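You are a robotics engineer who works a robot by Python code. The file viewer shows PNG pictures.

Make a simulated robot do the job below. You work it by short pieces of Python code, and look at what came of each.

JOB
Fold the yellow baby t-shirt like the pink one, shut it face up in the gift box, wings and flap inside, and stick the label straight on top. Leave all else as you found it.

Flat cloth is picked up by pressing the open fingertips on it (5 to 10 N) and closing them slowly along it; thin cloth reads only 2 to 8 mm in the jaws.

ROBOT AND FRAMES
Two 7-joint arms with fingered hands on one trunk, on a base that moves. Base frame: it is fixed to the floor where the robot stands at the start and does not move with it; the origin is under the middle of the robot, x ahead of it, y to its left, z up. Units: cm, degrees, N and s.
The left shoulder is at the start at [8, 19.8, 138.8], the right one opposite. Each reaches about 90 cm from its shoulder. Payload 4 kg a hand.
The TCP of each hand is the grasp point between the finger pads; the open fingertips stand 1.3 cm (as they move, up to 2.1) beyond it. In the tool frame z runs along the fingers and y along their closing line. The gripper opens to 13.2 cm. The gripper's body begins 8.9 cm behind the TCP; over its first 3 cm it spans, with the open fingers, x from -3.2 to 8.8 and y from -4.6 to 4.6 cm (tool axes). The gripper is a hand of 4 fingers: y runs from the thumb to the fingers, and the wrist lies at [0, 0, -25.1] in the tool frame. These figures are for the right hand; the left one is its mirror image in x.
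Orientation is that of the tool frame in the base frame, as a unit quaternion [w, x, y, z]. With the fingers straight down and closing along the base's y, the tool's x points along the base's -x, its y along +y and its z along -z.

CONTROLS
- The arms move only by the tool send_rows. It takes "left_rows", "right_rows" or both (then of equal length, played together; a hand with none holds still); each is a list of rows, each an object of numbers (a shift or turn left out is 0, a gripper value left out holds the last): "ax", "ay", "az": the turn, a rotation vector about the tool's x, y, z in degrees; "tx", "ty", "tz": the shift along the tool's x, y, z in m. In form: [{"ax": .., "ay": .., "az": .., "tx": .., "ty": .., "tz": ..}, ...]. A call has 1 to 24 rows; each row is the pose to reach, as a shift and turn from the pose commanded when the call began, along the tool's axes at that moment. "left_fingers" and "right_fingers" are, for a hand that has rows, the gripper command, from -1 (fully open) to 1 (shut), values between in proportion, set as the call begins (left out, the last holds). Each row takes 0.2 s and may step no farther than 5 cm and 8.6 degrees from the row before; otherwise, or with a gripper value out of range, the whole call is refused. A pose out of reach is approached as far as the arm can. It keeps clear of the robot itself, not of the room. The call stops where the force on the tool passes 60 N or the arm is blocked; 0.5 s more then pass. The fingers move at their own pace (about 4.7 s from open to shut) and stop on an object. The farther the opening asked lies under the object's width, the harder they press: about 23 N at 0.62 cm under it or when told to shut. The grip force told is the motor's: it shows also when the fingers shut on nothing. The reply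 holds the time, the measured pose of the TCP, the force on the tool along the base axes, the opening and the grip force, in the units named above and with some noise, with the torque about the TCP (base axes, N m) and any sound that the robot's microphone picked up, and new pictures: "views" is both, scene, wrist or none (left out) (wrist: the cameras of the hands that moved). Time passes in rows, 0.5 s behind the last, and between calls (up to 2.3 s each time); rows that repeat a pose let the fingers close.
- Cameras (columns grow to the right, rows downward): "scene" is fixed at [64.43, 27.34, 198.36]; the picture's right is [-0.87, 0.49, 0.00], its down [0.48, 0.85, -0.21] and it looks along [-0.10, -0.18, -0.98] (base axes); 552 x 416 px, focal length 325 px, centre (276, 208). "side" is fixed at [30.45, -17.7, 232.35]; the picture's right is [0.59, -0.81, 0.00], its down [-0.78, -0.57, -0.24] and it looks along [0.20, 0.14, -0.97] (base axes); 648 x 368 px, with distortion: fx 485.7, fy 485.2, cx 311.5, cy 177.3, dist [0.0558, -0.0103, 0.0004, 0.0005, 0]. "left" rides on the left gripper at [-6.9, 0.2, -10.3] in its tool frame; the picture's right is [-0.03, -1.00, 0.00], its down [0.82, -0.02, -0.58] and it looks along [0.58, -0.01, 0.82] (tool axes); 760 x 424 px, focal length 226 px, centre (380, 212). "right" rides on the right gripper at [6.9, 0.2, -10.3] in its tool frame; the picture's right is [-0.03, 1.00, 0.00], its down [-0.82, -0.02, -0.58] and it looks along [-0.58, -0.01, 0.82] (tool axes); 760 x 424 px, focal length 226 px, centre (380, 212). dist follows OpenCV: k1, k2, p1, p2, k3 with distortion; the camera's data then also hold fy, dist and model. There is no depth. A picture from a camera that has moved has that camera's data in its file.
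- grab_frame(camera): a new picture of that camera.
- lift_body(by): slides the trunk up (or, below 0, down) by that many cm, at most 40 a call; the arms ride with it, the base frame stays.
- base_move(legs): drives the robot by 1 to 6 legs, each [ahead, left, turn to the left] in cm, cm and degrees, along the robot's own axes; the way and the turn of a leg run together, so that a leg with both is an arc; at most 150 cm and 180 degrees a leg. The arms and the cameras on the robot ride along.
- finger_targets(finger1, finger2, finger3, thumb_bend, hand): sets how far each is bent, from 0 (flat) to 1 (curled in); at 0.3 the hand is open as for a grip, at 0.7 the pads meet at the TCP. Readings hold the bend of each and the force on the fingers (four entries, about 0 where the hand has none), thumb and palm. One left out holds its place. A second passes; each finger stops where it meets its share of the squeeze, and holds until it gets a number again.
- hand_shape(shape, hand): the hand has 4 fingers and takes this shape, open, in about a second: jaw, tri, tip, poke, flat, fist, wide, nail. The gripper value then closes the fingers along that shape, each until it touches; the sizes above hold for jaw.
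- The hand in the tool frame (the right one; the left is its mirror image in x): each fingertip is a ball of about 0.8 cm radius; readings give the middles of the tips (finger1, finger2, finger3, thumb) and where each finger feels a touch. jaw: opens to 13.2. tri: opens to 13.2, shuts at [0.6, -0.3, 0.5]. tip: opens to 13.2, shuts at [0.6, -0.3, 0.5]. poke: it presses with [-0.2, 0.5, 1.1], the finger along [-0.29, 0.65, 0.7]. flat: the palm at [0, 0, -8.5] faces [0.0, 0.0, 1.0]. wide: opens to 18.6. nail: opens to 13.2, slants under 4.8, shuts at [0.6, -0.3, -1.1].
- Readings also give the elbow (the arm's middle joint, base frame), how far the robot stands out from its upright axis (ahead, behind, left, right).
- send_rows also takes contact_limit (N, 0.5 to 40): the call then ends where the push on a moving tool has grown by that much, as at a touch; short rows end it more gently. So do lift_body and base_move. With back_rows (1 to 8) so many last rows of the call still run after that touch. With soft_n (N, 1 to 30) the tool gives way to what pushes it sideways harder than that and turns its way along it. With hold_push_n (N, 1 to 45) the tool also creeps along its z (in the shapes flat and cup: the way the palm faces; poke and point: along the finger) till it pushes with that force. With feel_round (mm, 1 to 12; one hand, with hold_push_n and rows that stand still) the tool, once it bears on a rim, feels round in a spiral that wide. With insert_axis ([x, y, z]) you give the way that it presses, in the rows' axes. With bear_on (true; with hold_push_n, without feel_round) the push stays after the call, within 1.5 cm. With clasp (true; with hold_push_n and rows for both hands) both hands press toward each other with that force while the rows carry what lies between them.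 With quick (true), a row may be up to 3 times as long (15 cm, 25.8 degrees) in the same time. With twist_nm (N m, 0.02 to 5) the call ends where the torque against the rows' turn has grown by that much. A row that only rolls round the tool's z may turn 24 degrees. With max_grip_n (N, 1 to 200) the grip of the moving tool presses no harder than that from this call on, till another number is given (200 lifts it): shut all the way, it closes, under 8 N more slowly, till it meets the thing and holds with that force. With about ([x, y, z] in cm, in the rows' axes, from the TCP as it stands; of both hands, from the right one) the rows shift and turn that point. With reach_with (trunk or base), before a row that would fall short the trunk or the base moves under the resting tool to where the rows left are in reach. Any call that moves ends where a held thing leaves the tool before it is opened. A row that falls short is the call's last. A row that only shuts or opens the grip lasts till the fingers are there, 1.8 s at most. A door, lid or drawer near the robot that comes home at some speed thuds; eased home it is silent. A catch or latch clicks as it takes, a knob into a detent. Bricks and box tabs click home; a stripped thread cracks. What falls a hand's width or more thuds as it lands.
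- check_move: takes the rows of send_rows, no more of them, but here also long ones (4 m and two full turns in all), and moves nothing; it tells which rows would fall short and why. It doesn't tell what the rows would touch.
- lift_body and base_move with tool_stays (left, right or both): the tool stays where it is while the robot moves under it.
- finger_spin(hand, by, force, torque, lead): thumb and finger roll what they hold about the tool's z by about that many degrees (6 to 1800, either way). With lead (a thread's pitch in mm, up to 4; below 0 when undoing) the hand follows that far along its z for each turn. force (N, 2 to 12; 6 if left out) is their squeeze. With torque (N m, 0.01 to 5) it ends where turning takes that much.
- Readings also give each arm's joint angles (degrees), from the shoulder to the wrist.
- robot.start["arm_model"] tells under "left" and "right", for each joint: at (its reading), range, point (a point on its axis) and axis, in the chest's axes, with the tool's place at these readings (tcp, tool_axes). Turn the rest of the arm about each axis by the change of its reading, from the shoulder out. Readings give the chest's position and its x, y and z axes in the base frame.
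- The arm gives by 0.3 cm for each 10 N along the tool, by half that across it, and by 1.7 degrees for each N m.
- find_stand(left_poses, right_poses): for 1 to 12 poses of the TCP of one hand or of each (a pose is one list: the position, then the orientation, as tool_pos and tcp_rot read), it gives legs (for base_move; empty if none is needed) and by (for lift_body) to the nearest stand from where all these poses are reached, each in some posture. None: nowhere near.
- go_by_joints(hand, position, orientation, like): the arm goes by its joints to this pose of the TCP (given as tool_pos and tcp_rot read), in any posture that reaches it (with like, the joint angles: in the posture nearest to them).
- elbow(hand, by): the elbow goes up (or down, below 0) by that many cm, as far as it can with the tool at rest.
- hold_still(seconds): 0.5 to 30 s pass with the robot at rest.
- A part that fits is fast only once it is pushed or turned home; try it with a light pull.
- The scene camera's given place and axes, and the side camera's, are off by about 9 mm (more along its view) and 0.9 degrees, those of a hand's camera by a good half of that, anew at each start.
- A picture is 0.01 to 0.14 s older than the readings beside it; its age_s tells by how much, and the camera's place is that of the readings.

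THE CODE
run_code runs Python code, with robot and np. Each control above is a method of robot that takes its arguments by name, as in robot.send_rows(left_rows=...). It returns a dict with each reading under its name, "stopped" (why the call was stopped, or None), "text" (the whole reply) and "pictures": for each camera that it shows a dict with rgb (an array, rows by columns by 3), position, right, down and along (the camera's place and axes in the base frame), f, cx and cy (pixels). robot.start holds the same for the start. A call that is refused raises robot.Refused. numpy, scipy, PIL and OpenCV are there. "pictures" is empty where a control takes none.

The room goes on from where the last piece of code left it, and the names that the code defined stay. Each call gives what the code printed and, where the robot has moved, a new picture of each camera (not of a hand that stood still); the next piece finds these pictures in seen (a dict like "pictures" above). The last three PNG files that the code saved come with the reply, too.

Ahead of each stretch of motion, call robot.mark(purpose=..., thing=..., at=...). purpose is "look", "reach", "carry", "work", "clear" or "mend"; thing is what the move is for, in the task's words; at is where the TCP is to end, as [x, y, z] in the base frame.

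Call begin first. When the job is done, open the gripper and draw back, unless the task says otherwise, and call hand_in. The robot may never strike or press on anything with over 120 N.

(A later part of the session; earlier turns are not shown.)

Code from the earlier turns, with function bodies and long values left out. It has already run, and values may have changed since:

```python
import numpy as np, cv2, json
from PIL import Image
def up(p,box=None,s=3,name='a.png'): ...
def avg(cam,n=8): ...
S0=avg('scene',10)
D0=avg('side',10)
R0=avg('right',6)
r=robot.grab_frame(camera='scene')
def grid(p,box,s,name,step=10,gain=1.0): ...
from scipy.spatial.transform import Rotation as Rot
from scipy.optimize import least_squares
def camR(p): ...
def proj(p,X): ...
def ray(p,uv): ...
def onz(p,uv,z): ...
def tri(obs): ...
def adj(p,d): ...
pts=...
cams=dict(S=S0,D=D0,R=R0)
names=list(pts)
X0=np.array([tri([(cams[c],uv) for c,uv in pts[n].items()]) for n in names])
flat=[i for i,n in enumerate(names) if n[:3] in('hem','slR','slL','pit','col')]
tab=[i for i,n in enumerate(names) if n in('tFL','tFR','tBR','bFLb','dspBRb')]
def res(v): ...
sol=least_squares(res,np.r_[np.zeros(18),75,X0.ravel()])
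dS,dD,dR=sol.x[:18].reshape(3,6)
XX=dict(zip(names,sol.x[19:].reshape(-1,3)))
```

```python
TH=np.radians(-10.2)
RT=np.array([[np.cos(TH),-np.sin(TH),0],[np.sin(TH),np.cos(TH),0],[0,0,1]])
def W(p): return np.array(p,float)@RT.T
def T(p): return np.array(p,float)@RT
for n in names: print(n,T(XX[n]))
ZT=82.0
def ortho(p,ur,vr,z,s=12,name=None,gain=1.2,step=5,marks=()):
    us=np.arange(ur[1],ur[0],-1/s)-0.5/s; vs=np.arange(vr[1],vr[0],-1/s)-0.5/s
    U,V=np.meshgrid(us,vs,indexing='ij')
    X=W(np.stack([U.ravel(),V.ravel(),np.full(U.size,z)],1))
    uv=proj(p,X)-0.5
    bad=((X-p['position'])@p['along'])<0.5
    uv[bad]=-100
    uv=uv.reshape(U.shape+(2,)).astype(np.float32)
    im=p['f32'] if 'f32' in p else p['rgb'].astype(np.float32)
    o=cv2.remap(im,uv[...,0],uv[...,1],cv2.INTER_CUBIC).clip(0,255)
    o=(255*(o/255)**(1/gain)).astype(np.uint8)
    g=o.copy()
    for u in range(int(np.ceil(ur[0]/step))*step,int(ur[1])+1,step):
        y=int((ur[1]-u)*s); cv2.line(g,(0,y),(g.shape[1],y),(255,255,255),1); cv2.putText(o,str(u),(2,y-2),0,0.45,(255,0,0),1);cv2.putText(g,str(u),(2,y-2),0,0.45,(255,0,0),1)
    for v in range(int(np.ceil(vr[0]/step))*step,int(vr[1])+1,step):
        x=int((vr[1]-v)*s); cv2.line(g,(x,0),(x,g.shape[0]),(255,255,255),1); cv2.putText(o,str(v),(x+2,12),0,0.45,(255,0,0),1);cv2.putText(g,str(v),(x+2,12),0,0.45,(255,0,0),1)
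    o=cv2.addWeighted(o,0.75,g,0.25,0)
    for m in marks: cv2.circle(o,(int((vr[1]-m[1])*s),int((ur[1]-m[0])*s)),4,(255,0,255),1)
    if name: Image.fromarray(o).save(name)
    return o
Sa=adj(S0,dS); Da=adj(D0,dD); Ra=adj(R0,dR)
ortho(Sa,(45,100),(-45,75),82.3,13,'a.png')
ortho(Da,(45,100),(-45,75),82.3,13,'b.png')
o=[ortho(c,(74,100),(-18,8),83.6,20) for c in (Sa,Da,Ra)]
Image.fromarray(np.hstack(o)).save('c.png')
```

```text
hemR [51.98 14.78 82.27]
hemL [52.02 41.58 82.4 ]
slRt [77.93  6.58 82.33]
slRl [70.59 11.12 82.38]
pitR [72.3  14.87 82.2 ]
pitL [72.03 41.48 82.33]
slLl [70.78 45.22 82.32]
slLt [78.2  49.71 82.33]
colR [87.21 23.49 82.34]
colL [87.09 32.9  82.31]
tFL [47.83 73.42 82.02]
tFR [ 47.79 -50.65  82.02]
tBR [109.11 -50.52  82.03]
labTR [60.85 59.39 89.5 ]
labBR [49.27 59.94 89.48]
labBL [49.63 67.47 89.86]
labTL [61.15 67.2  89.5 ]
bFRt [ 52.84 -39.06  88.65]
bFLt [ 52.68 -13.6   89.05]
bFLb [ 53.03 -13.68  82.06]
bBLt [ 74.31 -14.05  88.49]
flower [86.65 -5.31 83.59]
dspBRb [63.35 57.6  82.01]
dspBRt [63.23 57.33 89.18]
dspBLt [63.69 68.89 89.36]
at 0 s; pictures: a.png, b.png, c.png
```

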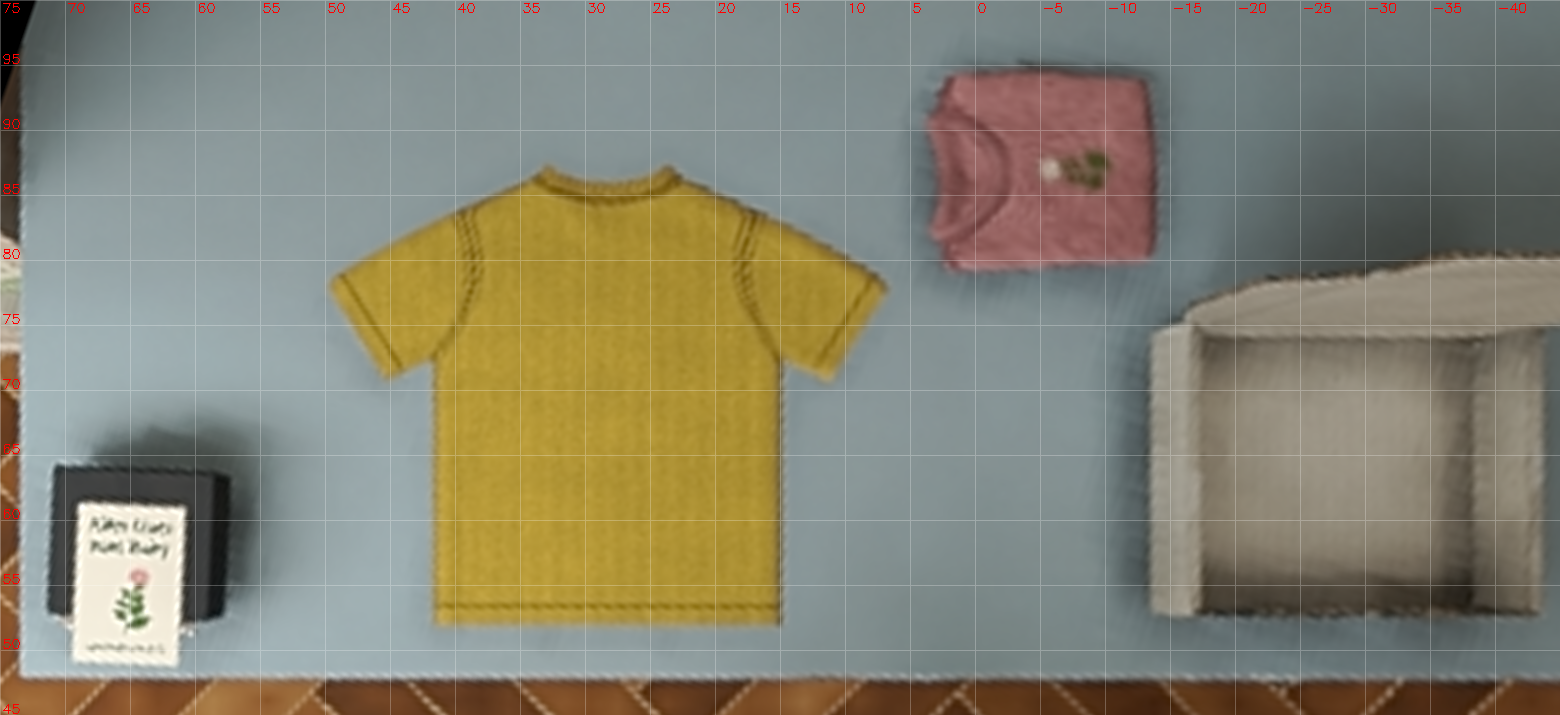

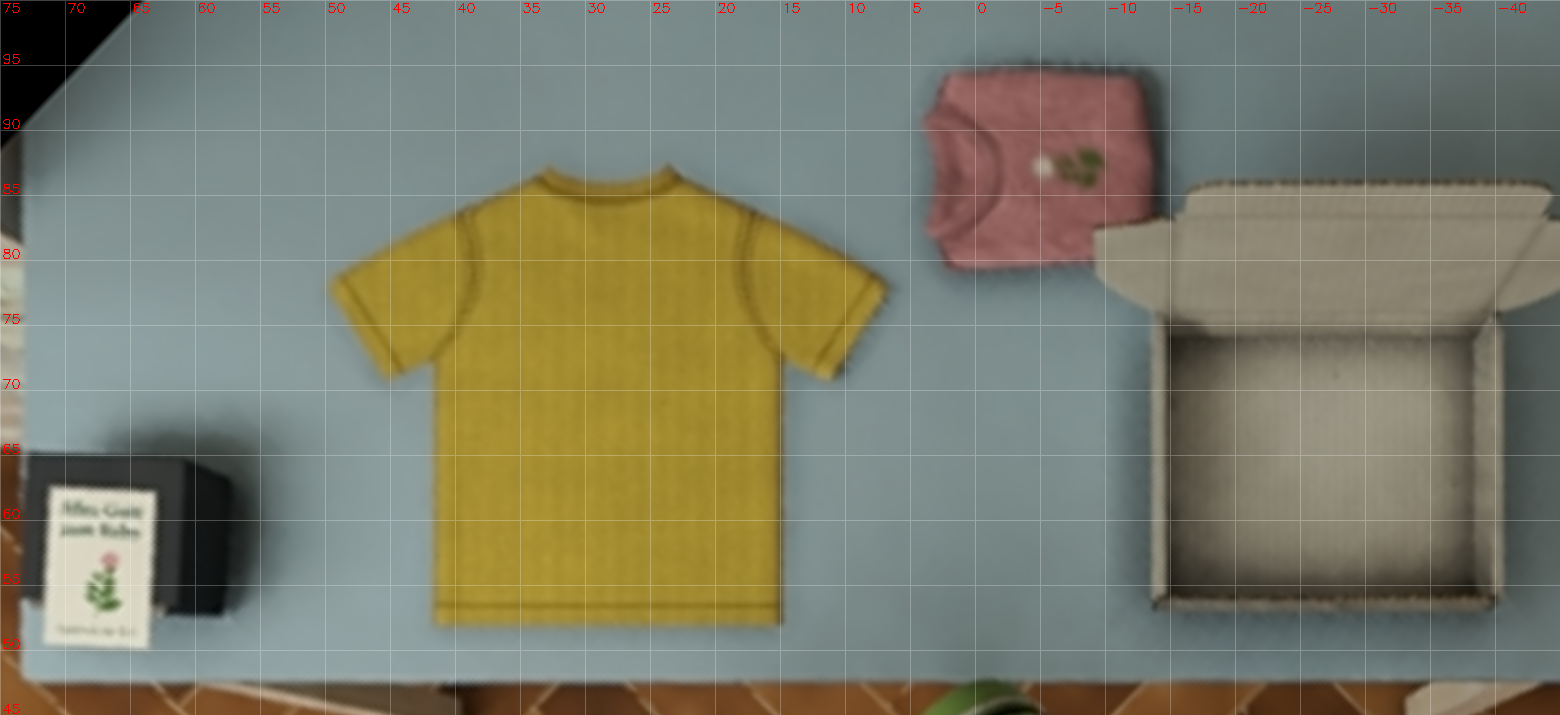

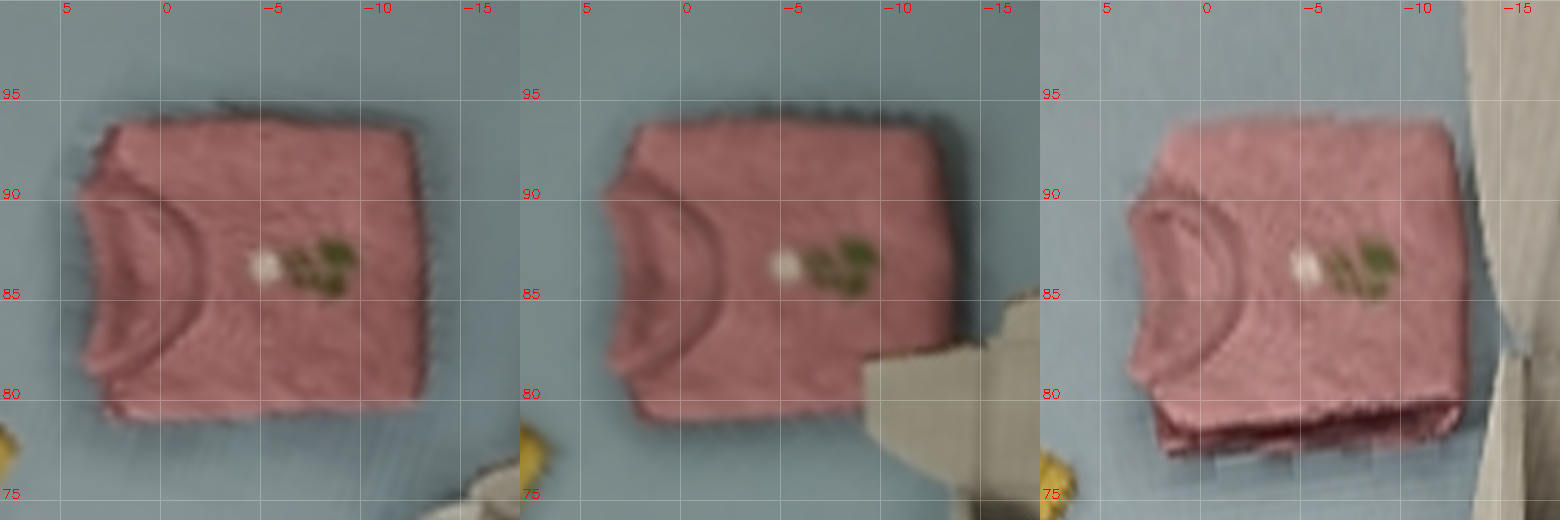

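```python
AM=robot.start['arm_model']
def fk(hand,q,full=False):
    m=AM[hand]; R=np.eye(3); t=np.zeros(3); P=[]
    for i in range(7):
        a=np.array(m['axis'][i]); a=a/np.linalg.norm(a); p=np.array(m['point'][i])
        P.append(R@p+t)
        Ri=Rot.from_rotvec(a*np.radians(q[i]-m['at'][i])).as_matrix()
        t=R@(p-Ri@p)+t; R=R@Ri
    pos=R@np.array(m['tcp'])+t; Rt=R@np.array(m['tool_axes']).T
    return (pos,Rt,np.array(P)) if full else (pos,Rt)
def Rz(d): return Rot.from_euler('z',d,degrees=True).as_matrix()
def Ru(d): return Rot.from_euler('x',d,degrees=True).as_matrix()
def Rv(d): return Rot.from_euler('y',d,degrees=True).as_matrix()
def RA(a,d): a=np.array(a,float); return Rot.from_rotvec(a/np.linalg.norm(a)*np.radians(d)).as_matrix()
DOWN=np.diag([-1.,1,-1])
def ori(z,y):
    z=np.array(z,float); z/=np.linalg.norm(z); y=np.array(y,float); y=y-z*(y@z); y/=np.linalg.norm(y)
    return np.array([np.cross(y,z),y,z]).T
def ik(hand,stand,pos,R,q0):
    # stand=(u,v,heading in table axes,chest z)
    Rc=Rz(stand[2]); c=np.array([stand[0],stand[1],stand[3]])
    p=Rc.T@(np.array(pos)-c); Rr=Rc.T@R; rg=np.array(AM[hand]['range'])
    q0=np.clip(q0,rg[:,0]+2.1,rg[:,1]-2.1)
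    def f(q):
        a,b=fk(hand,q); return np.r_[a-p,np.degrees(Rot.from_matrix(b@Rr.T).as_rotvec())*0.5,(q-q0)*0.002]
    s=least_squares(f,q0,bounds=(rg[:,0]+2,rg[:,1]-2),max_nfev=60)
    e=f(s.x); P=fk(hand,s.x,True)[2]@Rc.T+c
    return s.x,np.linalg.norm(e[:3]),2*np.linalg.norm(e[3:6]),P
LAST=dict(robot.start)
def upd(r):
    LAST.update({k:v for k,v in r.items() if k not in('pictures',)}); return r
def cur(h):
    q=LAST[h+'_tcp_rot']; return T(LAST[h+'_tool_pos']), RT.T@Rot.from_quat([q[1],q[2],q[3],q[0]]).as_matrix()
def stand_now():
    c=T(LAST['chest position']); a=np.array(LAST['chest axes'])[0]
    return (c[0],c[1],np.degrees(np.arctan2(a[1],a[0])-TH),c[2])
print(stand_now())
st=(25,28,0,132)
qL=np.array(LAST['left_joint angles']); qR=np.array(LAST['right_joint angles'])
for nm,h,q,seq in [('Lfar','left',qL,[((76,44.5,84),Rz(30)@DOWN),((76,35.5,92),Ru(20)@Rz(30)@DOWN),((76,27,85),Ru(45)@Rz(30)@DOWN)]),
   ('Rfar','right',qR,[((76,12,84),Rz(-30)@DOWN),((76,21,92),Ru(-20)@Rz(-30)@DOWN),((76,29,85),Ru(-45)@Rz(-30)@DOWN)]),
   ('Rnear','right',qR,[((56,38,88),Rv(-25)@DOWN),((56,31,85),Ru(40)@Rv(-25)@DOWN)]),
   ('Lnear','left',qL,[((56,18,88),Rv(-15)@DOWN),((56,25,85),Ru(-40)@Rv(-15)@DOWN)])]:
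    for p,R in seq:
        q,e,a,P=ik(h,st,p,R,q); print(nm,p,q.round(0),round(e,2),round(a,1),'elbow',P[3].round(0),'wrist',P[5].round(0))
# chair and surroundings
for uv,z in [((305,112),45),((372,102),45),((300,30),45),((290,0),85),((300,55),85)]: print(uv,T(onz(Sa,uv,z)))
print('leg',T(onz(Ra,(285,90),0)),T(onz(Ra,(522,128),0)))
L0=avg('left',3)
for uv,z in [((500,135),0),((561,165),0),((465,228),0),((378,125),20),((480,150),20),((384,196),25),((450,196),25)]: print(uv,onz(L0,uv,z),T(onz(L0,uv,z)))
up(L0,None,2,'a.png')
```

```text
(np.float64(0.11633262555311319), np.float64(0.03109212491804241), np.float64(10.2), np.float64(138.78))
Lfar (76, 44.5, 84) [  -4.   -7.   53.   55.  135.  127. -101.] 0.0 0.0 elbow [ 45.  47. 106.] wrist [ 76.  44. 109.]
Lfar (76, 35.5, 92) [-26.   2.  66.  36. 103. 144. -97.] 0.0 0.0 elbow [ 49.  40. 112.] wrist [ 76.  27. 116.]
Lfar (76, 27, 85) [-42.  61. -10.  19. 102. 127. -61.] 0.06 0.1 elbow [ 55.  28. 116.] wrist [ 76.   9. 103.]
Rfar (76, 12, 84) [ -5.  -6.  51.  58. 134. 129.  79.] 0.0 0.0 elbow [ 46.   9. 106.] wrist [ 76.  12. 109.]
Rfar (76, 21, 92) [-26.   3.  64.  37. 102. 146.  82.] 0.0 0.0 elbow [ 49.  16. 112.] wrist [ 76.  30. 116.]
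Rfar (76, 29, 85) [-42.  61. -10.  19. 102. 128. 119.] 0.06 0.1 elbow [ 55.  28. 116.] wrist [ 76.  47. 103.]
Rnear (56, 38, 88) [-67. -30.  57.  83. 115. 122. 110.] 0.0 0.0 elbow [ 34.  10. 104.] wrist [ 45.  38. 111.]
Rnear (56, 31, 85) [-48. -28. -12. 139. 162.  64. 132.] 1.61 5.2 elbow [ 22.  -3. 102.] wrist [ 43.  19. 103.]
Lnear (56, 18, 88) [-61. -29.  62.  77. 121. 128. -79.] 0.0 0.0 elbow [ 35.  44. 105.] wrist [ 50.  18. 112.]
Lnear (56, 25, 85) [-41. -19. -12. 141. 162.  91. -68.] 2.42 9.9 elbow [ 25.  55. 100.] wrist [ 47.  35. 107.]
(305, 112) [ 16.84 -33.95  45.  ]
(372, 102) [-18.11 -28.13  45.  ]
(300, 30) [  2.94 -80.68  45.  ]
(290, 0) [ 16.33 -64.43  85.  ]
(300, 55) [ 21.04 -38.86  85.  ]
leg [ 51.66 -45.6    0.  ] [51.58 67.88 -0.  ]
(500, 135) [ 11.43 -42.41   0.  ] [ 18.76 -39.71   0.  ]
(561, 165) [ -3.2  -79.13   0.  ] [ 10.87 -78.45   0.  ]
(465, 228) [-46.08 -39.26   0.  ] [-38.4 -46.8   0. ]
(378, 125) [19.88 16.15 20.  ] [16.7  19.42 20.  ]
(480, 150) [ 10.91 -25.56  20.  ] [ 15.27 -23.22  20.  ]
(384, 196) [-8.66 13.06 25.  ] [-10.84  11.32  25.  ]
(450, 196) [ -8.1 -15.8  25. ] [ -5.17 -16.99  25.  ]
at 0 s; pictures: a.png
```

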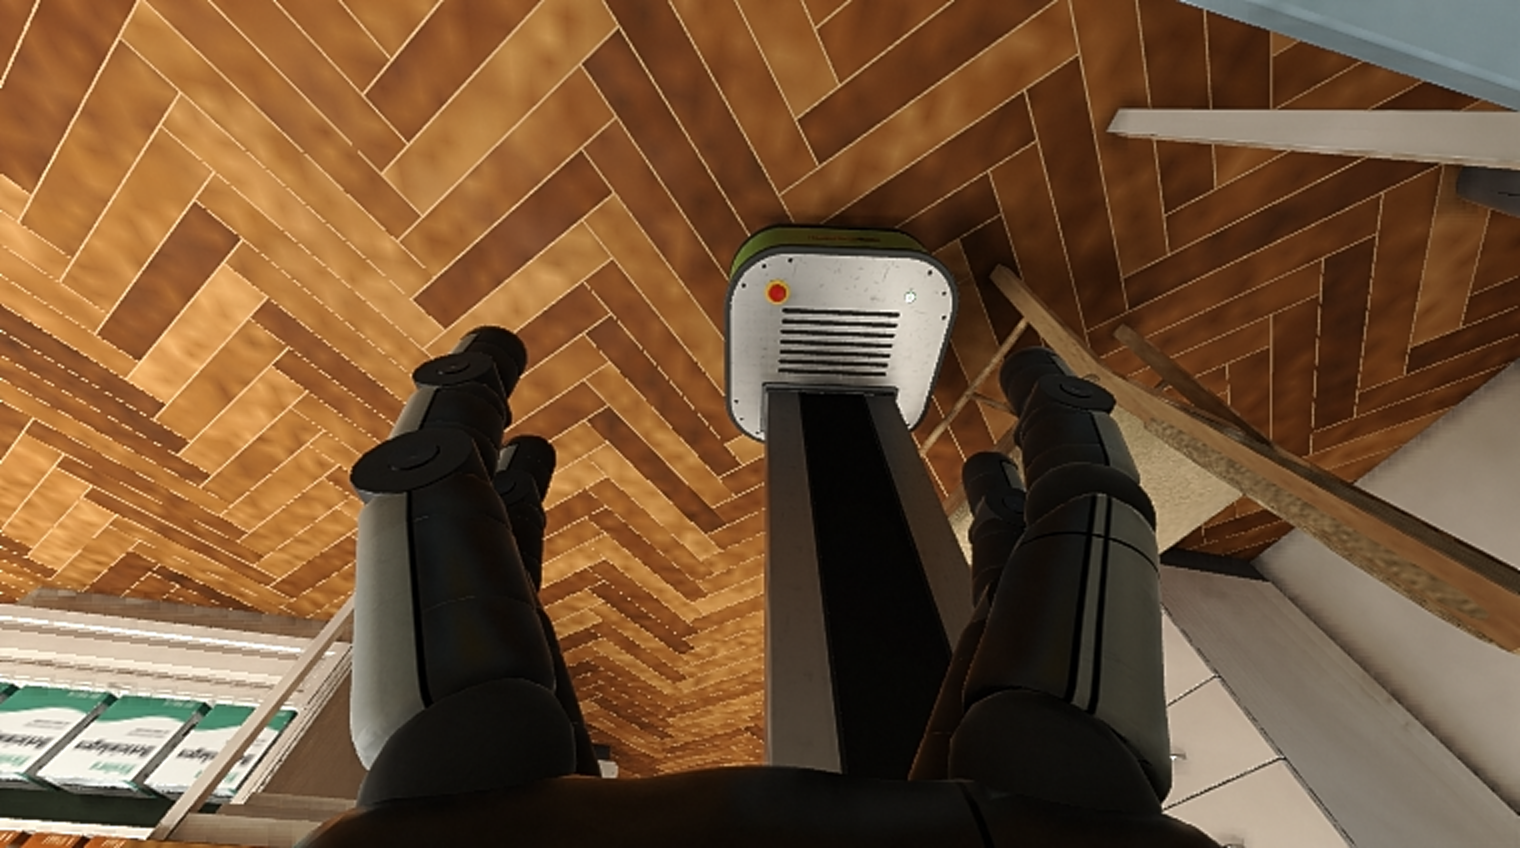

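```python
def show(r,hands=('left','right')):
    print('t',r.get('time_s'),'stopped',r.get('stopped'))
    for h in hands:
        if h+'_tool_pos' in r:
            p,R=cur(h); print(h,'pos',p,'z',R[:,2],'y',R[:,1],'F',T(r[h+'_contact_force']),'w',r[h+'_gripper_width'],'gf',r[h+'_gripper_force'],'ff',r.get(h+'_finger forces'),'q',np.round(r[h+'_joint angles']).astype(int))
    for l in r['text'].split('\n'):
        if 'sound' in l.lower() or 'heard' in l.lower() or 'short' in l.lower(): print('!!',l)
def mark(purpose,thing,at): robot.mark(purpose=purpose,thing=thing,at=[float(x) for x in W(at)])
def drive(u,v,hd,**kw):
    s=stand_now(); d=Rz(-s[2])@np.array([u-s[0],v-s[1],0]); th=hd-s[2]
    k=1 if abs(th)<1e-3 else (np.radians(th)/2)/np.sin(np.radians(th)/2)
    d=Rz(-th/2)@d*k
    r=upd(robot.base_move(legs=[[float(d[0]),float(d[1]),float(th)]],**kw)); print(np.round(stand_now(),1)); return r
mark('reach','yellow t-shirt, left sleeve',(75.7,45.2,84))
r=drive(27,28,0); print(r['text'])
```

```text
[ 27.1  28.    0.3 138.8]
time_s: 3.0
left_tool_pos: [69.16, 32.33, 99.19]
left_tcp_rot: [0.0, 0.088, 0.996, -0.001]
left_contact_force: [-0.9, 1.0, 1.7]
left_wrist_torque: [0.16, 0.02, -0.01]
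left_gripper_width: 13.2
left_gripper_force: 0.0
left_shape: jaw
left_bend: [0.3, 0.3, 0.3, 0.3]
left_finger forces: [0.0, 0.1, 0.1, 0.0, 0.0, 0.0]
left_fingertips: [[-1.77, 7.35, 0.52], [1.81, 7.37, 0.49], [1.78, -7.42, 0.5], [-1.92, -7.42, 0.5]]
left_joint angles: [-7.9, -54.8, 85.6, 80.8, 122.0, 145.3, -140.3]
left_elbow: [40.71, 41.4, 116.5]
right_tool_pos: [66.23, 5.43, 103.75]
right_tcp_rot: [-0.002, 0.086, 0.996, 0.0]
right_contact_force: [1.8, -1.3, -0.4]
right_wrist_torque: [0.11, 0.22, 0.17]
right_gripper_width: 13.2
right_gripper_force: 0.1
right_shape: jaw
right_bend: [0.3, 0.3, 0.3, 0.3]
right_finger forces: [0.1, 0.0, 0.0, 0.0, 0.1, 0.0]
right_fingertips: [[1.79, 7.33, 0.52], [-1.77, 7.39, 0.51], [-1.81, -7.43, 0.52], [1.79, -7.4, 0.55]]
right_joint angles: [-16.5, -47.5, 91.2, 74.3, 105.8, 164.0, 32.3]
right_elbow: [37.6, 2.1, 117.8]
trunk travel left (down, up): [-79.7, 4.3]
robot x, y, heading: [31.23, 22.83, -9.8]
stands out: [45.0, 28.0, 28.0, 30.0]
chest position: [31.58, 22.76, 138.78]
chest axes: [[0.9851, -0.1721, -0.0018], [0.1721, 0.9851, -0.0009], [0.0019, 0.0006, 1.0]]
at 3 s; pictures: scene, right, left, side
```

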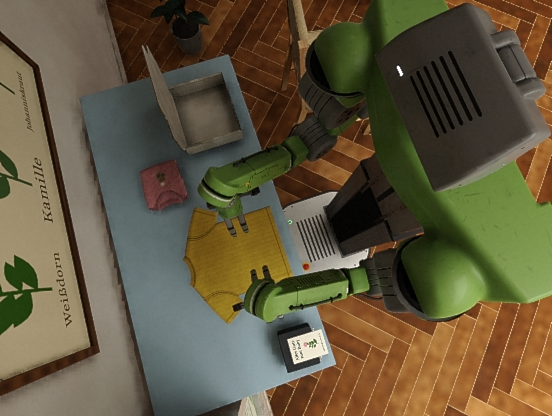

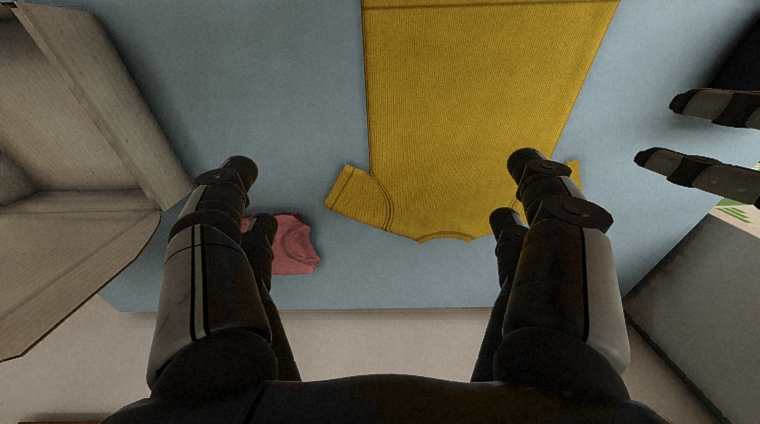

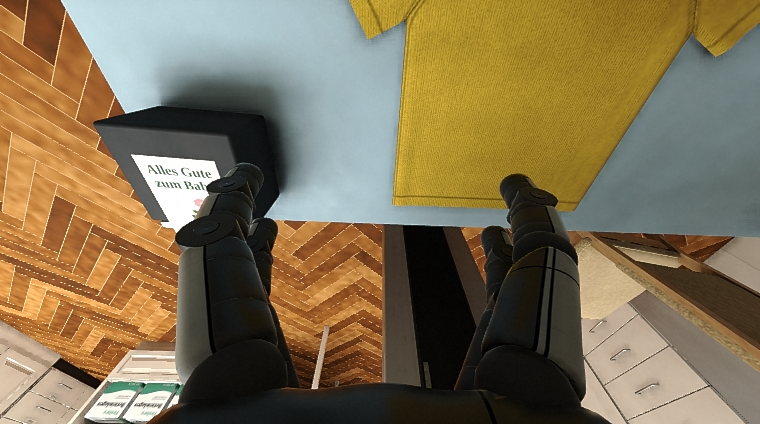

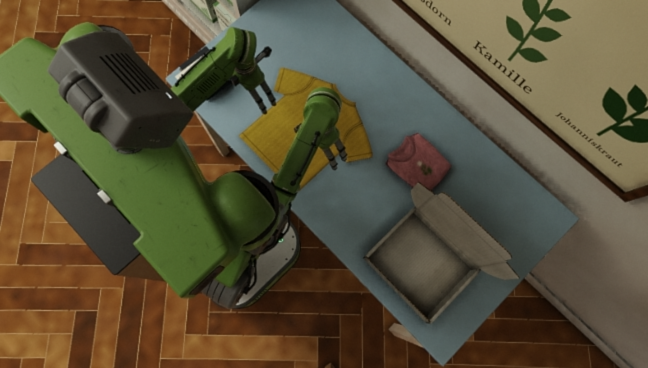

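```python
R1=avg('right',5); L1=avg('left',5)
up(R1,None,2,'a.png'); up(L1,None,2,'b.png')
o=[ortho(c,(45,92),(0,72),82.3,11) for c in (adj(R1,dR),L1)]
Image.fromarray(np.hstack(o)).save('c.png')
```

```text
at 3 s; pictures: a.png, b.png, c.png
```

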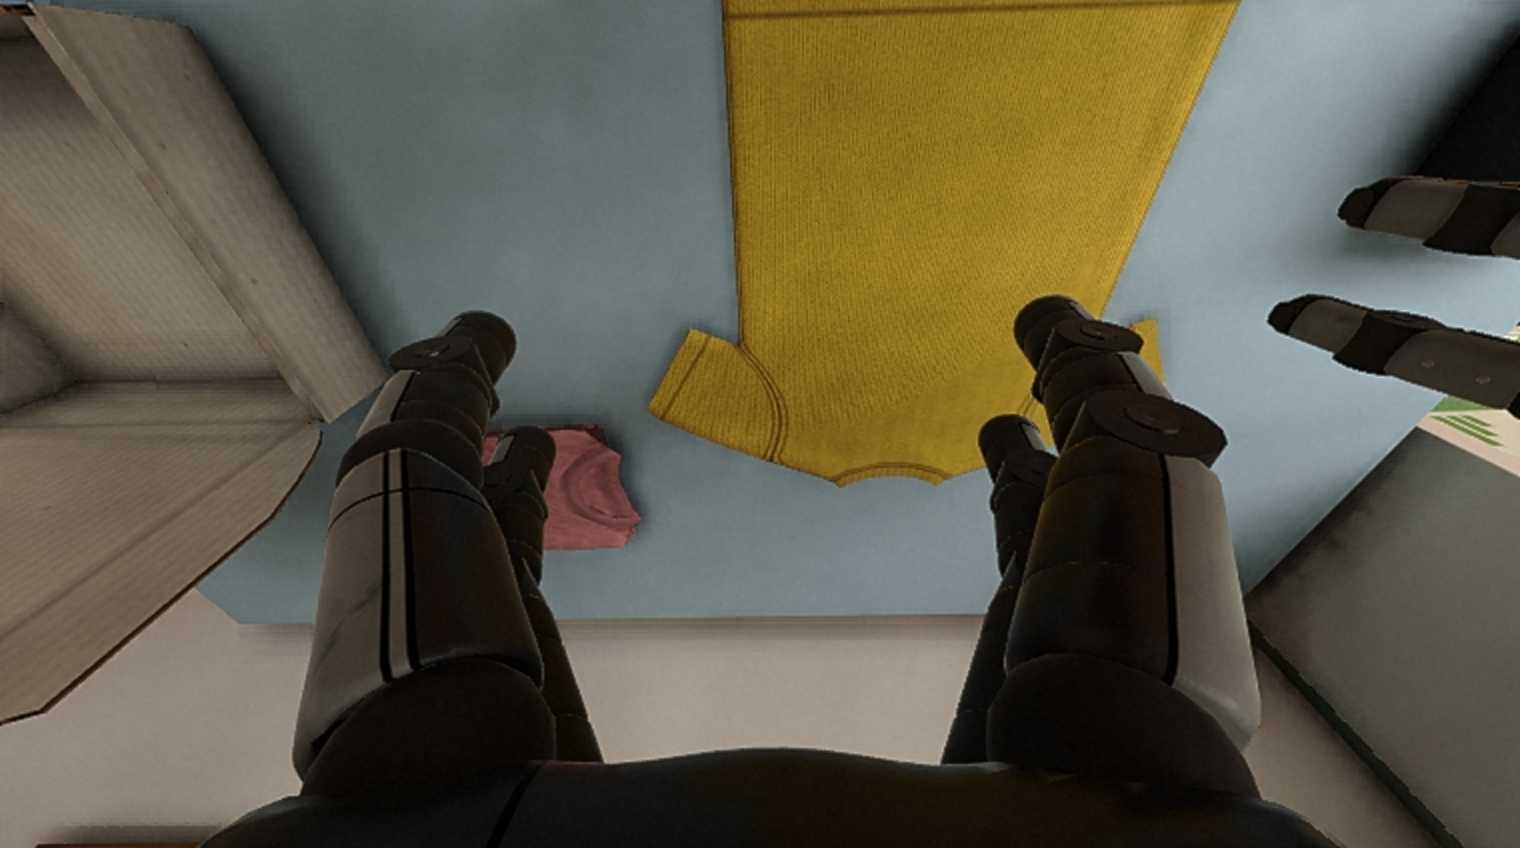

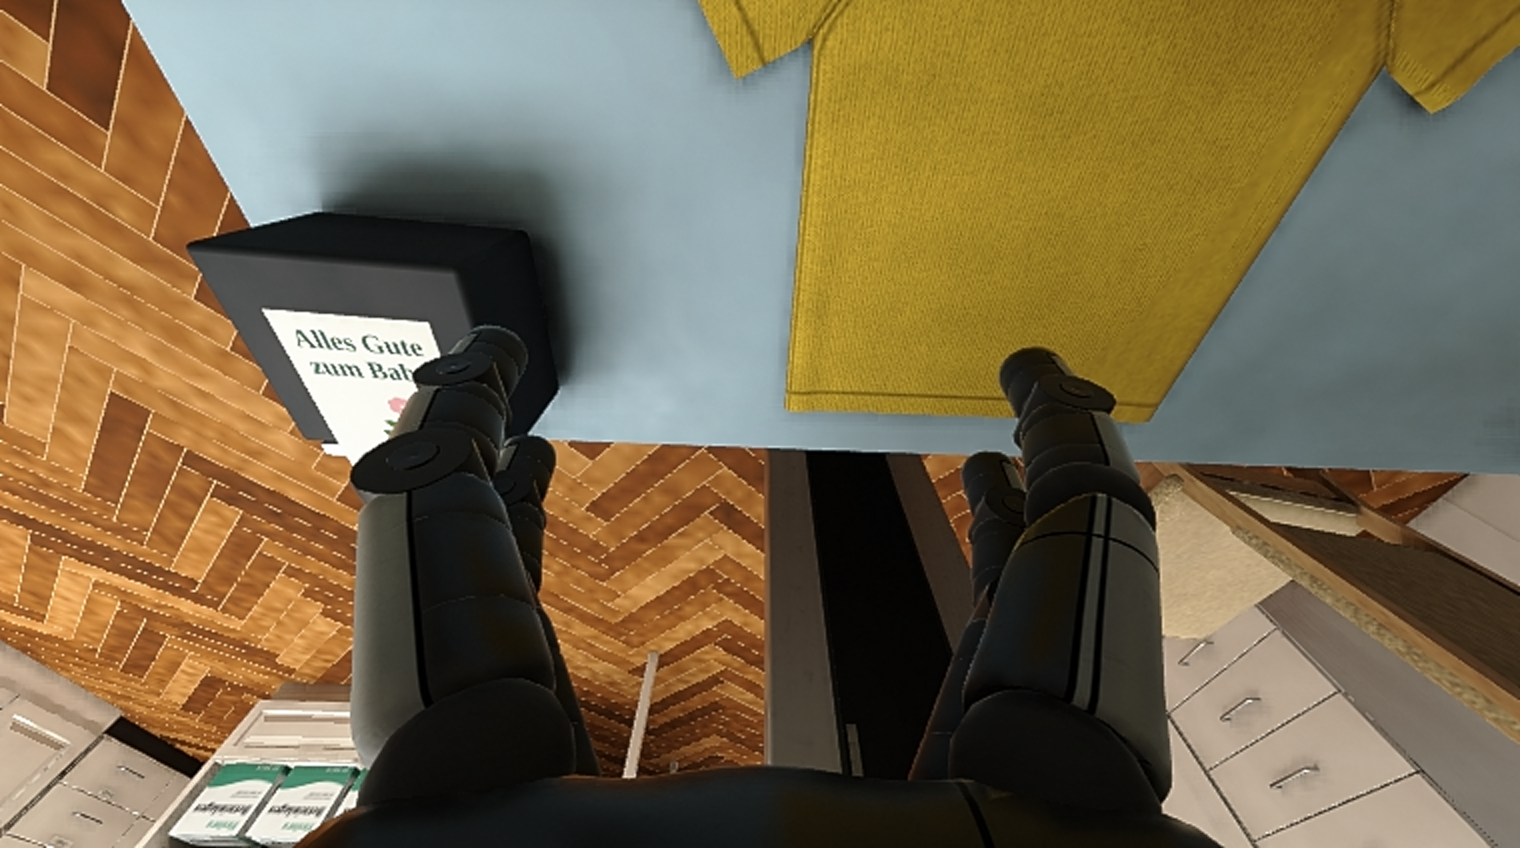

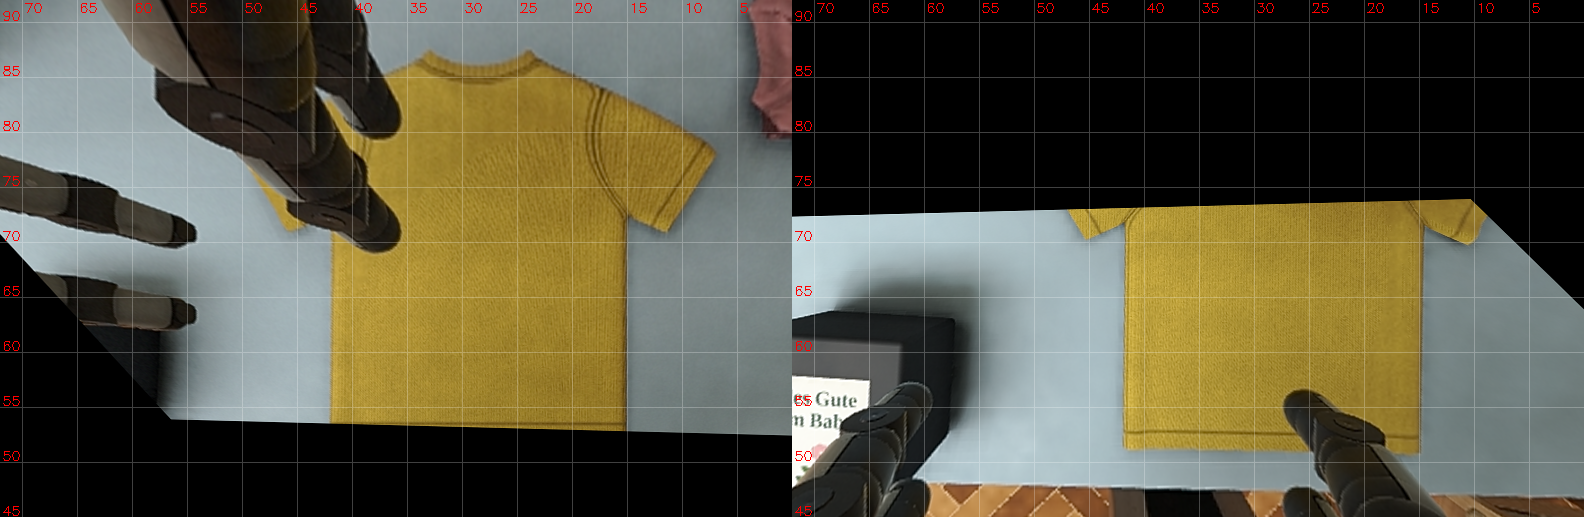

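```python
def adjc(p,d):
    q=dict(p); R0_=camR(p); R=R0_@Rot.from_rotvec(np.radians(d[3:6])).as_matrix()
    q['position']=p['position']+R0_@d[:3]; q['right'],q['down'],q['along']=R.T; return q
def addobs(view,dct,s=2):
    for n,uv in dct.items(): pts.setdefault(n,{})[view]=(uv[0]/s,uv[1]/s)
addobs('R1',dict(slRt=(648,408),slRl=(692,329),pitR=(741,346),colR=(838,488),colL=(936,486),slLl=(1157,320),tBR=(238,622),bFLt=(28,8),bFLb=(188,27),bBLt=(328,422)))
addobs('L1',dict(hemL=(786,410),hemR=(1150,422),slLl=(738,78),pitL=(811,40),pitR=(1385,66),slRl=(1431,113),labTL=(261,309),labTR=(430,322),dspBLt=(186,245),dspBRt=(458,270),dspBRb=(527,230)))
views=dict(S=(S0,0),D=(D0,1),R=(R0,2),R1=(R1,2),L1=(L1,3))
def ba(zt_fix=None):
    global CAL,XX
    names=list(pts); X0=np.array([XX[n] if n in XX else tri([(views[c][0],uv) for c,uv in pts[n].items()]) for n in names])
    flat=[i for i,n in enumerate(names) if n[:3] in('hem','slR','slL','pit','col')]
    tab=[i for i,n in enumerate(names) if n in('tFL','tFR','tBR','bFLb','dspBRb')]
    def res(v):
        d=v[:24].reshape(4,6); zt=v[24]; X=v[25:].reshape(-1,3); r=[]
        cc={c:adjc(p,d[i]) for c,(p,i) in views.items()}
        for n,x in zip(names,X):
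            for c,uv in pts[n].items(): r+=list((proj(cc[c],x)[0]-uv)/(0.6 if c in 'SD' else 1.0))
        for i,s in enumerate((1,1,0.55,0.55)): r+=list(d[i,:3]/(0.6*s))+list(d[i,3:]/(0.55*s))
        r+=list((X[flat,2]-zt-0.25)/0.1)+list((X[tab,2]-zt)/0.1)
        if zt_fix: r.append((zt-zt_fix)/0.05)
        return np.array(r)
    sol=least_squares(res,np.r_[np.zeros(24),82,X0.ravel()],loss='soft_l1')
    CAL=dict(zip(('scene','side','right','left'),sol.x[:24].reshape(4,6))); XX=dict(zip(names,sol.x[25:].reshape(-1,3)))
    print(sol.cost,sol.x[:24].reshape(4,6),sol.x[24])
    for n in names: print(n,T(XX[n]))
    return sol.x[24]
ZT=ba()
def cam(c,n=4): return adjc(avg(c,n),CAL[c])
```

```text
29.748792413998384 [[ 0.95  0.44 -1.81 -0.32  0.13 -0.47]
 [ 0.15 -0.19  0.38  0.12 -0.08  0.08]
 [-0.37 -0.27 -0.05 -0.11  0.01  0.02]
 [-0.03 -0.37 -0.23  0.07 -0.09 -1.02]] 81.85307513248794
hemR [51.81 14.99 82.07]
hemL [51.79 41.85 82.13]
slRt [77.98  6.76 82.09]
slRl [70.66 11.27 82.12]
pitR [72.33 14.99 82.08]
pitL [72.2  42.11 82.08]
slLl [70.69 45.62 82.15]
slLt [78.16 50.14 82.1 ]
colR [87.32 23.73 82.11]
colL [87.2  33.16 82.1 ]
tFL [47.53 73.89 81.85]
tFR [ 47.87 -50.93  81.85]
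tBR [109.47 -50.67  81.86]
labTR [60.62 59.83 89.25]
labBR [49.01 60.37 89.22]
labBL [49.36 67.96 89.58]
labTL [60.89 67.68 89.2 ]
bFRt [ 52.9  -39.26  88.52]
bFLt [ 53.02 -13.87  88.43]
bFLb [ 52.94 -13.82  81.89]
bBLt [ 74.55 -13.94  88.12]
flower [86.83 -5.21 83.39]
dspBRb [63.18 57.81 81.83]
dspBRt [63.05 57.82 88.91]
dspBLt [63.6  69.49 89.  ]
at 3 s; pictures: none, as the robot has not moved
```

```python
from scipy.interpolate import CubicSpline
from scipy.spatial.transform import RotationSpline, Slerp
def path(h,wps,n,ts=None,ease=True,lin=False):
    p0,R0_=cur(h); P=[p0]+[np.array(w[0],float) for w in wps]; Rs=[R0_]
    for w in wps: Rs.append(Rs[-1] if w[1] is None else w[1])
    P=np.array(P); RR=Rot.from_matrix(np.array(Rs))
    if ts is None:
        d=[max(np.linalg.norm(P[i+1]-P[i])/5,np.degrees((RR[i].inv()*RR[i+1]).magnitude())/8.6,1e-3) for i in range(len(wps))]
        ts=np.cumsum(d)/np.sum(d)
    ts=np.r_[0,ts]; s=np.arange(1,n+1)/n
    if ease: s=0.5*s+0.5*(3*s*s-2*s**3)
    s=np.clip(s*ts[-1],0,ts[-1])
    if lin or len(wps)==1:
        pp=np.stack([np.interp(s,ts,P[:,k]) for k in range(3)],1); rr=Slerp(ts,RR)(s)
    else:
        pp=CubicSpline(ts,P,bc_type='natural')(s); rr=RotationSpline(ts,RR)(s)
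    return list(zip(pp,rr.as_matrix()))
def torows(h,poses):
    p0,R0_=cur(h); rows=[]
    for p,R in poses:
        t=R0_.T@(np.array(p)-p0)/100; a=np.degrees(Rot.from_matrix(R0_.T@R).as_rotvec())
        rows.append(dict(ax=float(a[0]),ay=float(a[1]),az=float(a[2]),tx=float(t[0]),ty=float(t[1]),tz=float(t[2])))
    return rows
def gval(w): return float(np.clip(1-2*w/13.2,-1,1))
def play(L=None,R=None,wl=None,wr=None,check=False,**kw):
    a={}; n=max(len(L or []),len(R or []))
    for h,ps,w in(('left',L,wl),('right',R,wr)):
        if ps:
            ps=list(ps)+[ps[-1]]*(n-len(ps)); a[h+'_rows']=torows(h,ps)
            if w is not None and not check: a[h+'_fingers']=gval(w)
    if check:
        r=robot.check_move(**a); print('check:',r['text']); return r
    r=upd(robot.send_rows(**a,**kw)); show(r,[h for h in('left','right') if h+'_rows' in a]); return r
nL=np.array([-0.518,0.856,0]); RL=ori((0,0,-1),nL)
cuffL=np.array([74.43,47.88,0])
pL=cuffL-nL*3.3+np.array([0,0,85.2])
Lp=path('left',[(pL+np.array([-2,0,4.5]),RL),(pL,RL)],17)
Rp=path('right',[((58,4,100),Rz(-15)@DOWN)],17)
play(Lp,Rp,check=True)
mark('reach','yellow t-shirt, left sleeve',pL)
r=play(Lp,Rp,wl=4.0,wr=4.0)
print(r['left_fingertips'],r['left_bend'],stand_now())
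```

```text
check: right hand would fall short: row 14, 15, 16, 17 (row 14: the arm would meet the robot's body; short by 0.3 cm and 0.0 degrees; no clear posture reaches the last pose from here; it does with the base -7.1 cm ahead and 7.1 to the left; it does with the tool turned by [-14.0, 6.0, 0.0] degrees about the base axes; with reach_with the robot looks for a place from which the rows are in reach)
left fingertips at the last pose, as now bent (base frame): [[81.8, 38.4, 84.8], [78.4, 37.1, 84.8], [83.7, 23.3, 84.8], [87.1, 24.6, 84.8]]
right fingertips at the last pose, as now bent (base frame): [[59.1, 1.1, 99.5], [62.4, -0.5, 99.6], [56.1, -13.9, 99.5], [52.8, -12.3, 99.5]]
t 7.0 stopped None
left pos [74.78 45.01 88.09] z [-0.  0. -1.] y [-0.52  0.85  0.  ] F [-0.48 -1.3   3.  ] w 3.88 gf 0.1 ff [0.1, 0.1, 0.0, 0.0, 0.0, 0.1] q [ -4 -13  51  62 136 125 -99]
right pos [ 58.77   5.9  100.62] z [ 0.  0. -1.] y [0.22 0.98 0.  ] F [2.58 0.36 0.4 ] w 3.9 gf 0.0 ff [0.1, 0.0, 0.1, 0.0, 0.0, 0.0] q [  6 -58  78  96 112 158  29]
!! right hand out of reach, approached as far as the arm can: row 14 (row 14: the arm would meet the robot's body; short by 0.3 cm and 0.0 degrees)
[[-1.81, 2.74, 0.46], [1.79, 2.81, 0.44], [1.77, -2.81, 0.44], [-1.79, -2.79, 0.63]] [0.58, 0.58, 0.58, 0.58] (np.float64(26.97327921803637), np.float64(27.856816189684118), np.float64(0.2846184188671055), np.float64(138.78))
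at 7 s; pictures: scene, right, left, side
```

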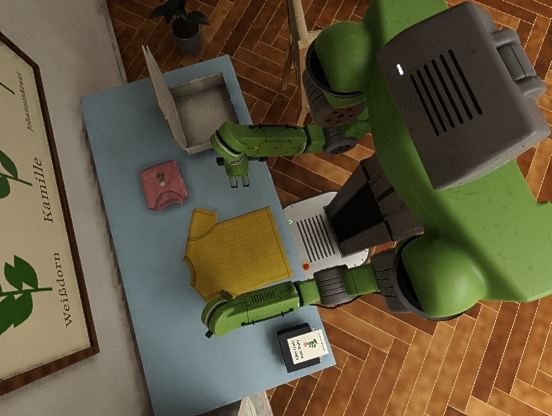

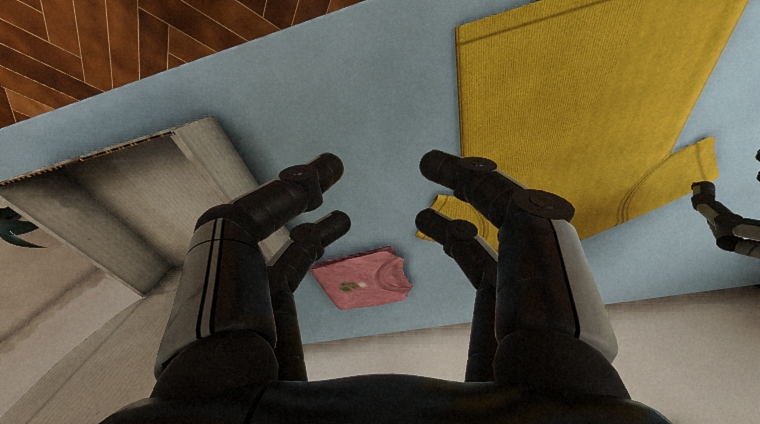

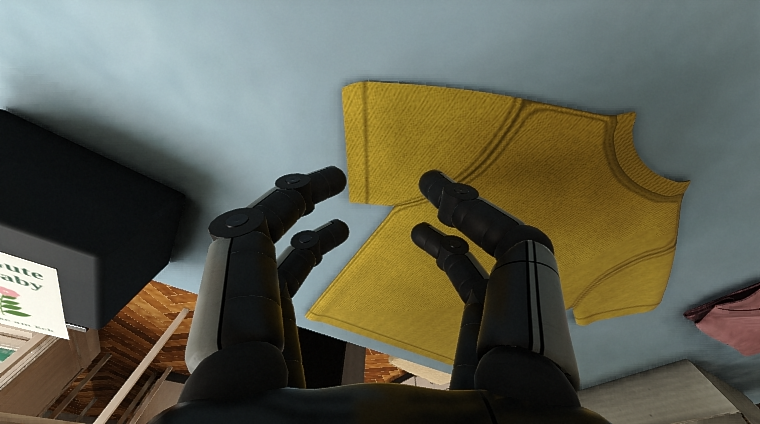

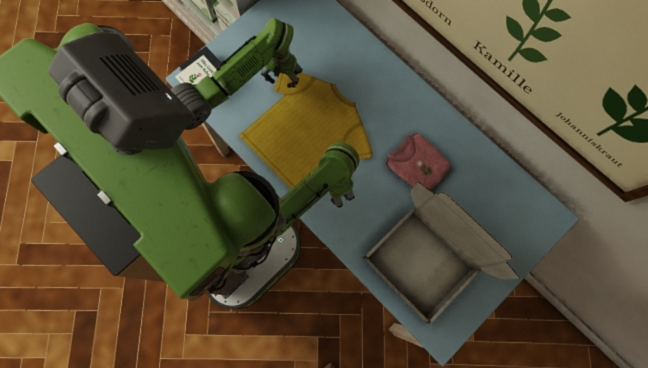

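```python
def tips(h):
    p,R=cur(h); return p+np.array(LAST[h+'_fingertips'])@R.T
L2=cam('left',4)
tp=pL+(np.array(LAST['left_fingertips'])@RL.T)
ortho(L2,(65,90),(28,55),82.1,30,'a.png',marks=tp)
print(tp)
```

```text
[[76.27 48.34 84.74]
 [73.15 46.53 84.76]
 [76.08 41.73 84.76]
 [79.12 43.59 84.57]]
at 7 s; pictures: a.png
```

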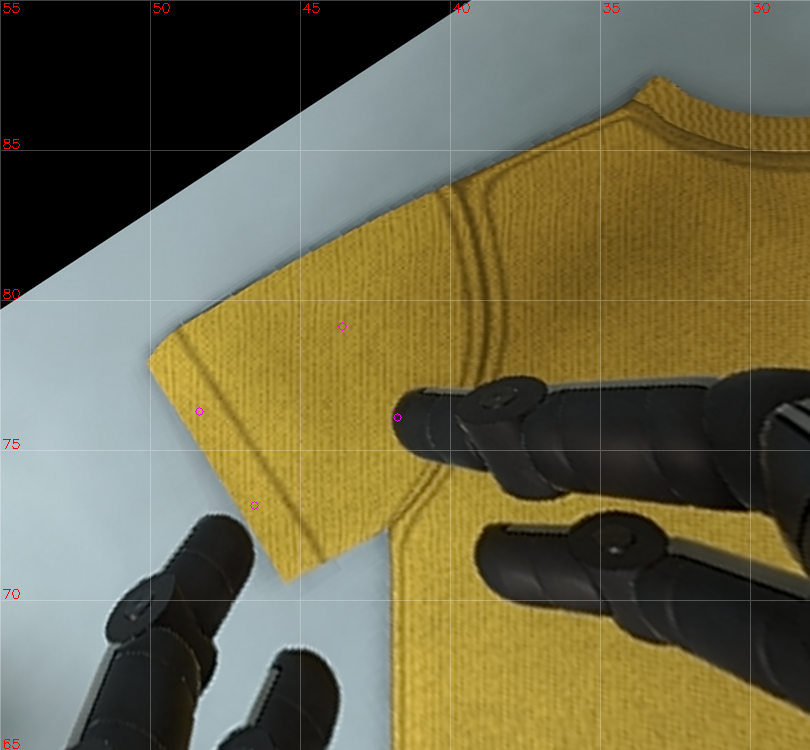

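```python
q=pL.copy()
Lp=path('left',[([q[0],q[1],84.3],RL)],6)+[(np.array([q[0],q[1],z]),RL) for z in (84.0,83.75,83.55,83.4,83.25,83.1,82.95)]
r=play(Lp,contact_limit=5)
print(r['text'])
```

```text
t 10.3 stopped stopped in row 12 (left hand): the force on the tool changed by as much as was asked; the commanded pose now lies on the row's line, as far along as the tool got
left pos [76.21 45.05 83.63] z [-0.  0. -1.] y [-0.52  0.85  0.  ] F [-0.75 -1.46  5.4 ] w 4.12 gf 0.1 ff [0.1, 0.1, 0.0, 0.1, 0.0, 0.0] q [ -4  -6  42  58 142 114 -93]
time_s: 10.3
left_tool_pos: [82.98, 30.84, 83.63]
left_tcp_rot: [0.0, -0.183, 0.983, 0.001]
left_contact_force: [-1.0, -1.3, 5.4]
left_wrist_torque: [0.49, 0.05, -0.2]
left_gripper_width: 4.12
left_gripper_force: 0.1
left_shape: jaw
left_bend: [0.58, 0.58, 0.58, 0.57]
left_finger forces: [0.1, 0.1, 0.0, 0.1, 0.0, 0.0]
left_fingertips: [[-1.81, 2.74, 0.46], [1.79, 2.81, 0.44], [1.77, -2.81, 0.44], [-1.87, -2.79, 0.5]]
left_joint angles: [-3.9, -6.5, 42.2, 57.9, 142.1, 114.5, -93.0]
left_elbow: [53.1, 38.2, 110.6]
right_tool_pos: [58.9, -4.62, 100.61]
right_tcp_rot: [0.001, 0.198, 0.98, 0.001]
right_contact_force: [2.3, 0.1, 0.7]
right_wrist_torque: [0.04, 0.55, 0.05]
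right_gripper_width: 3.9
right_gripper_force: 0.1
right_shape: jaw
right_bend: [0.58, 0.58, 0.58, 0.58]
right_finger forces: [0.0, 0.1, 0.0, 0.0, 0.0, 0.1]
right_fingertips: [[1.74, 2.79, 0.43], [-1.81, 2.77, 0.5], [-1.78, -2.85, 0.52], [1.81, -2.8, 0.46]]
right_joint angles: [5.9, -58.3, 78.4, 96.3, 111.9, 157.5, 28.9]
right_elbow: [30.9, 3.2, 115.4]
left joints allow a turn about the tool's z of: [80.0, -270.0]
trunk travel left (down, up): [-79.7, 4.3]
robot x, y, heading: [31.22, 22.83, -9.8]
stands out: [58.0, 28.0, 28.0, 29.0]
chest position: [31.46, 22.63, 138.78]
chest axes: [[0.9851, -0.1722, -0.001], [0.1722, 0.9851, 0.0002], [0.001, -0.0004, 1.0]]
stopped in row 12 (left hand): the force on the tool changed by as much as was asked; the commanded pose now lies on the row's line, as far along as the tool got
at 10 s; pictures: scene, left, side
```

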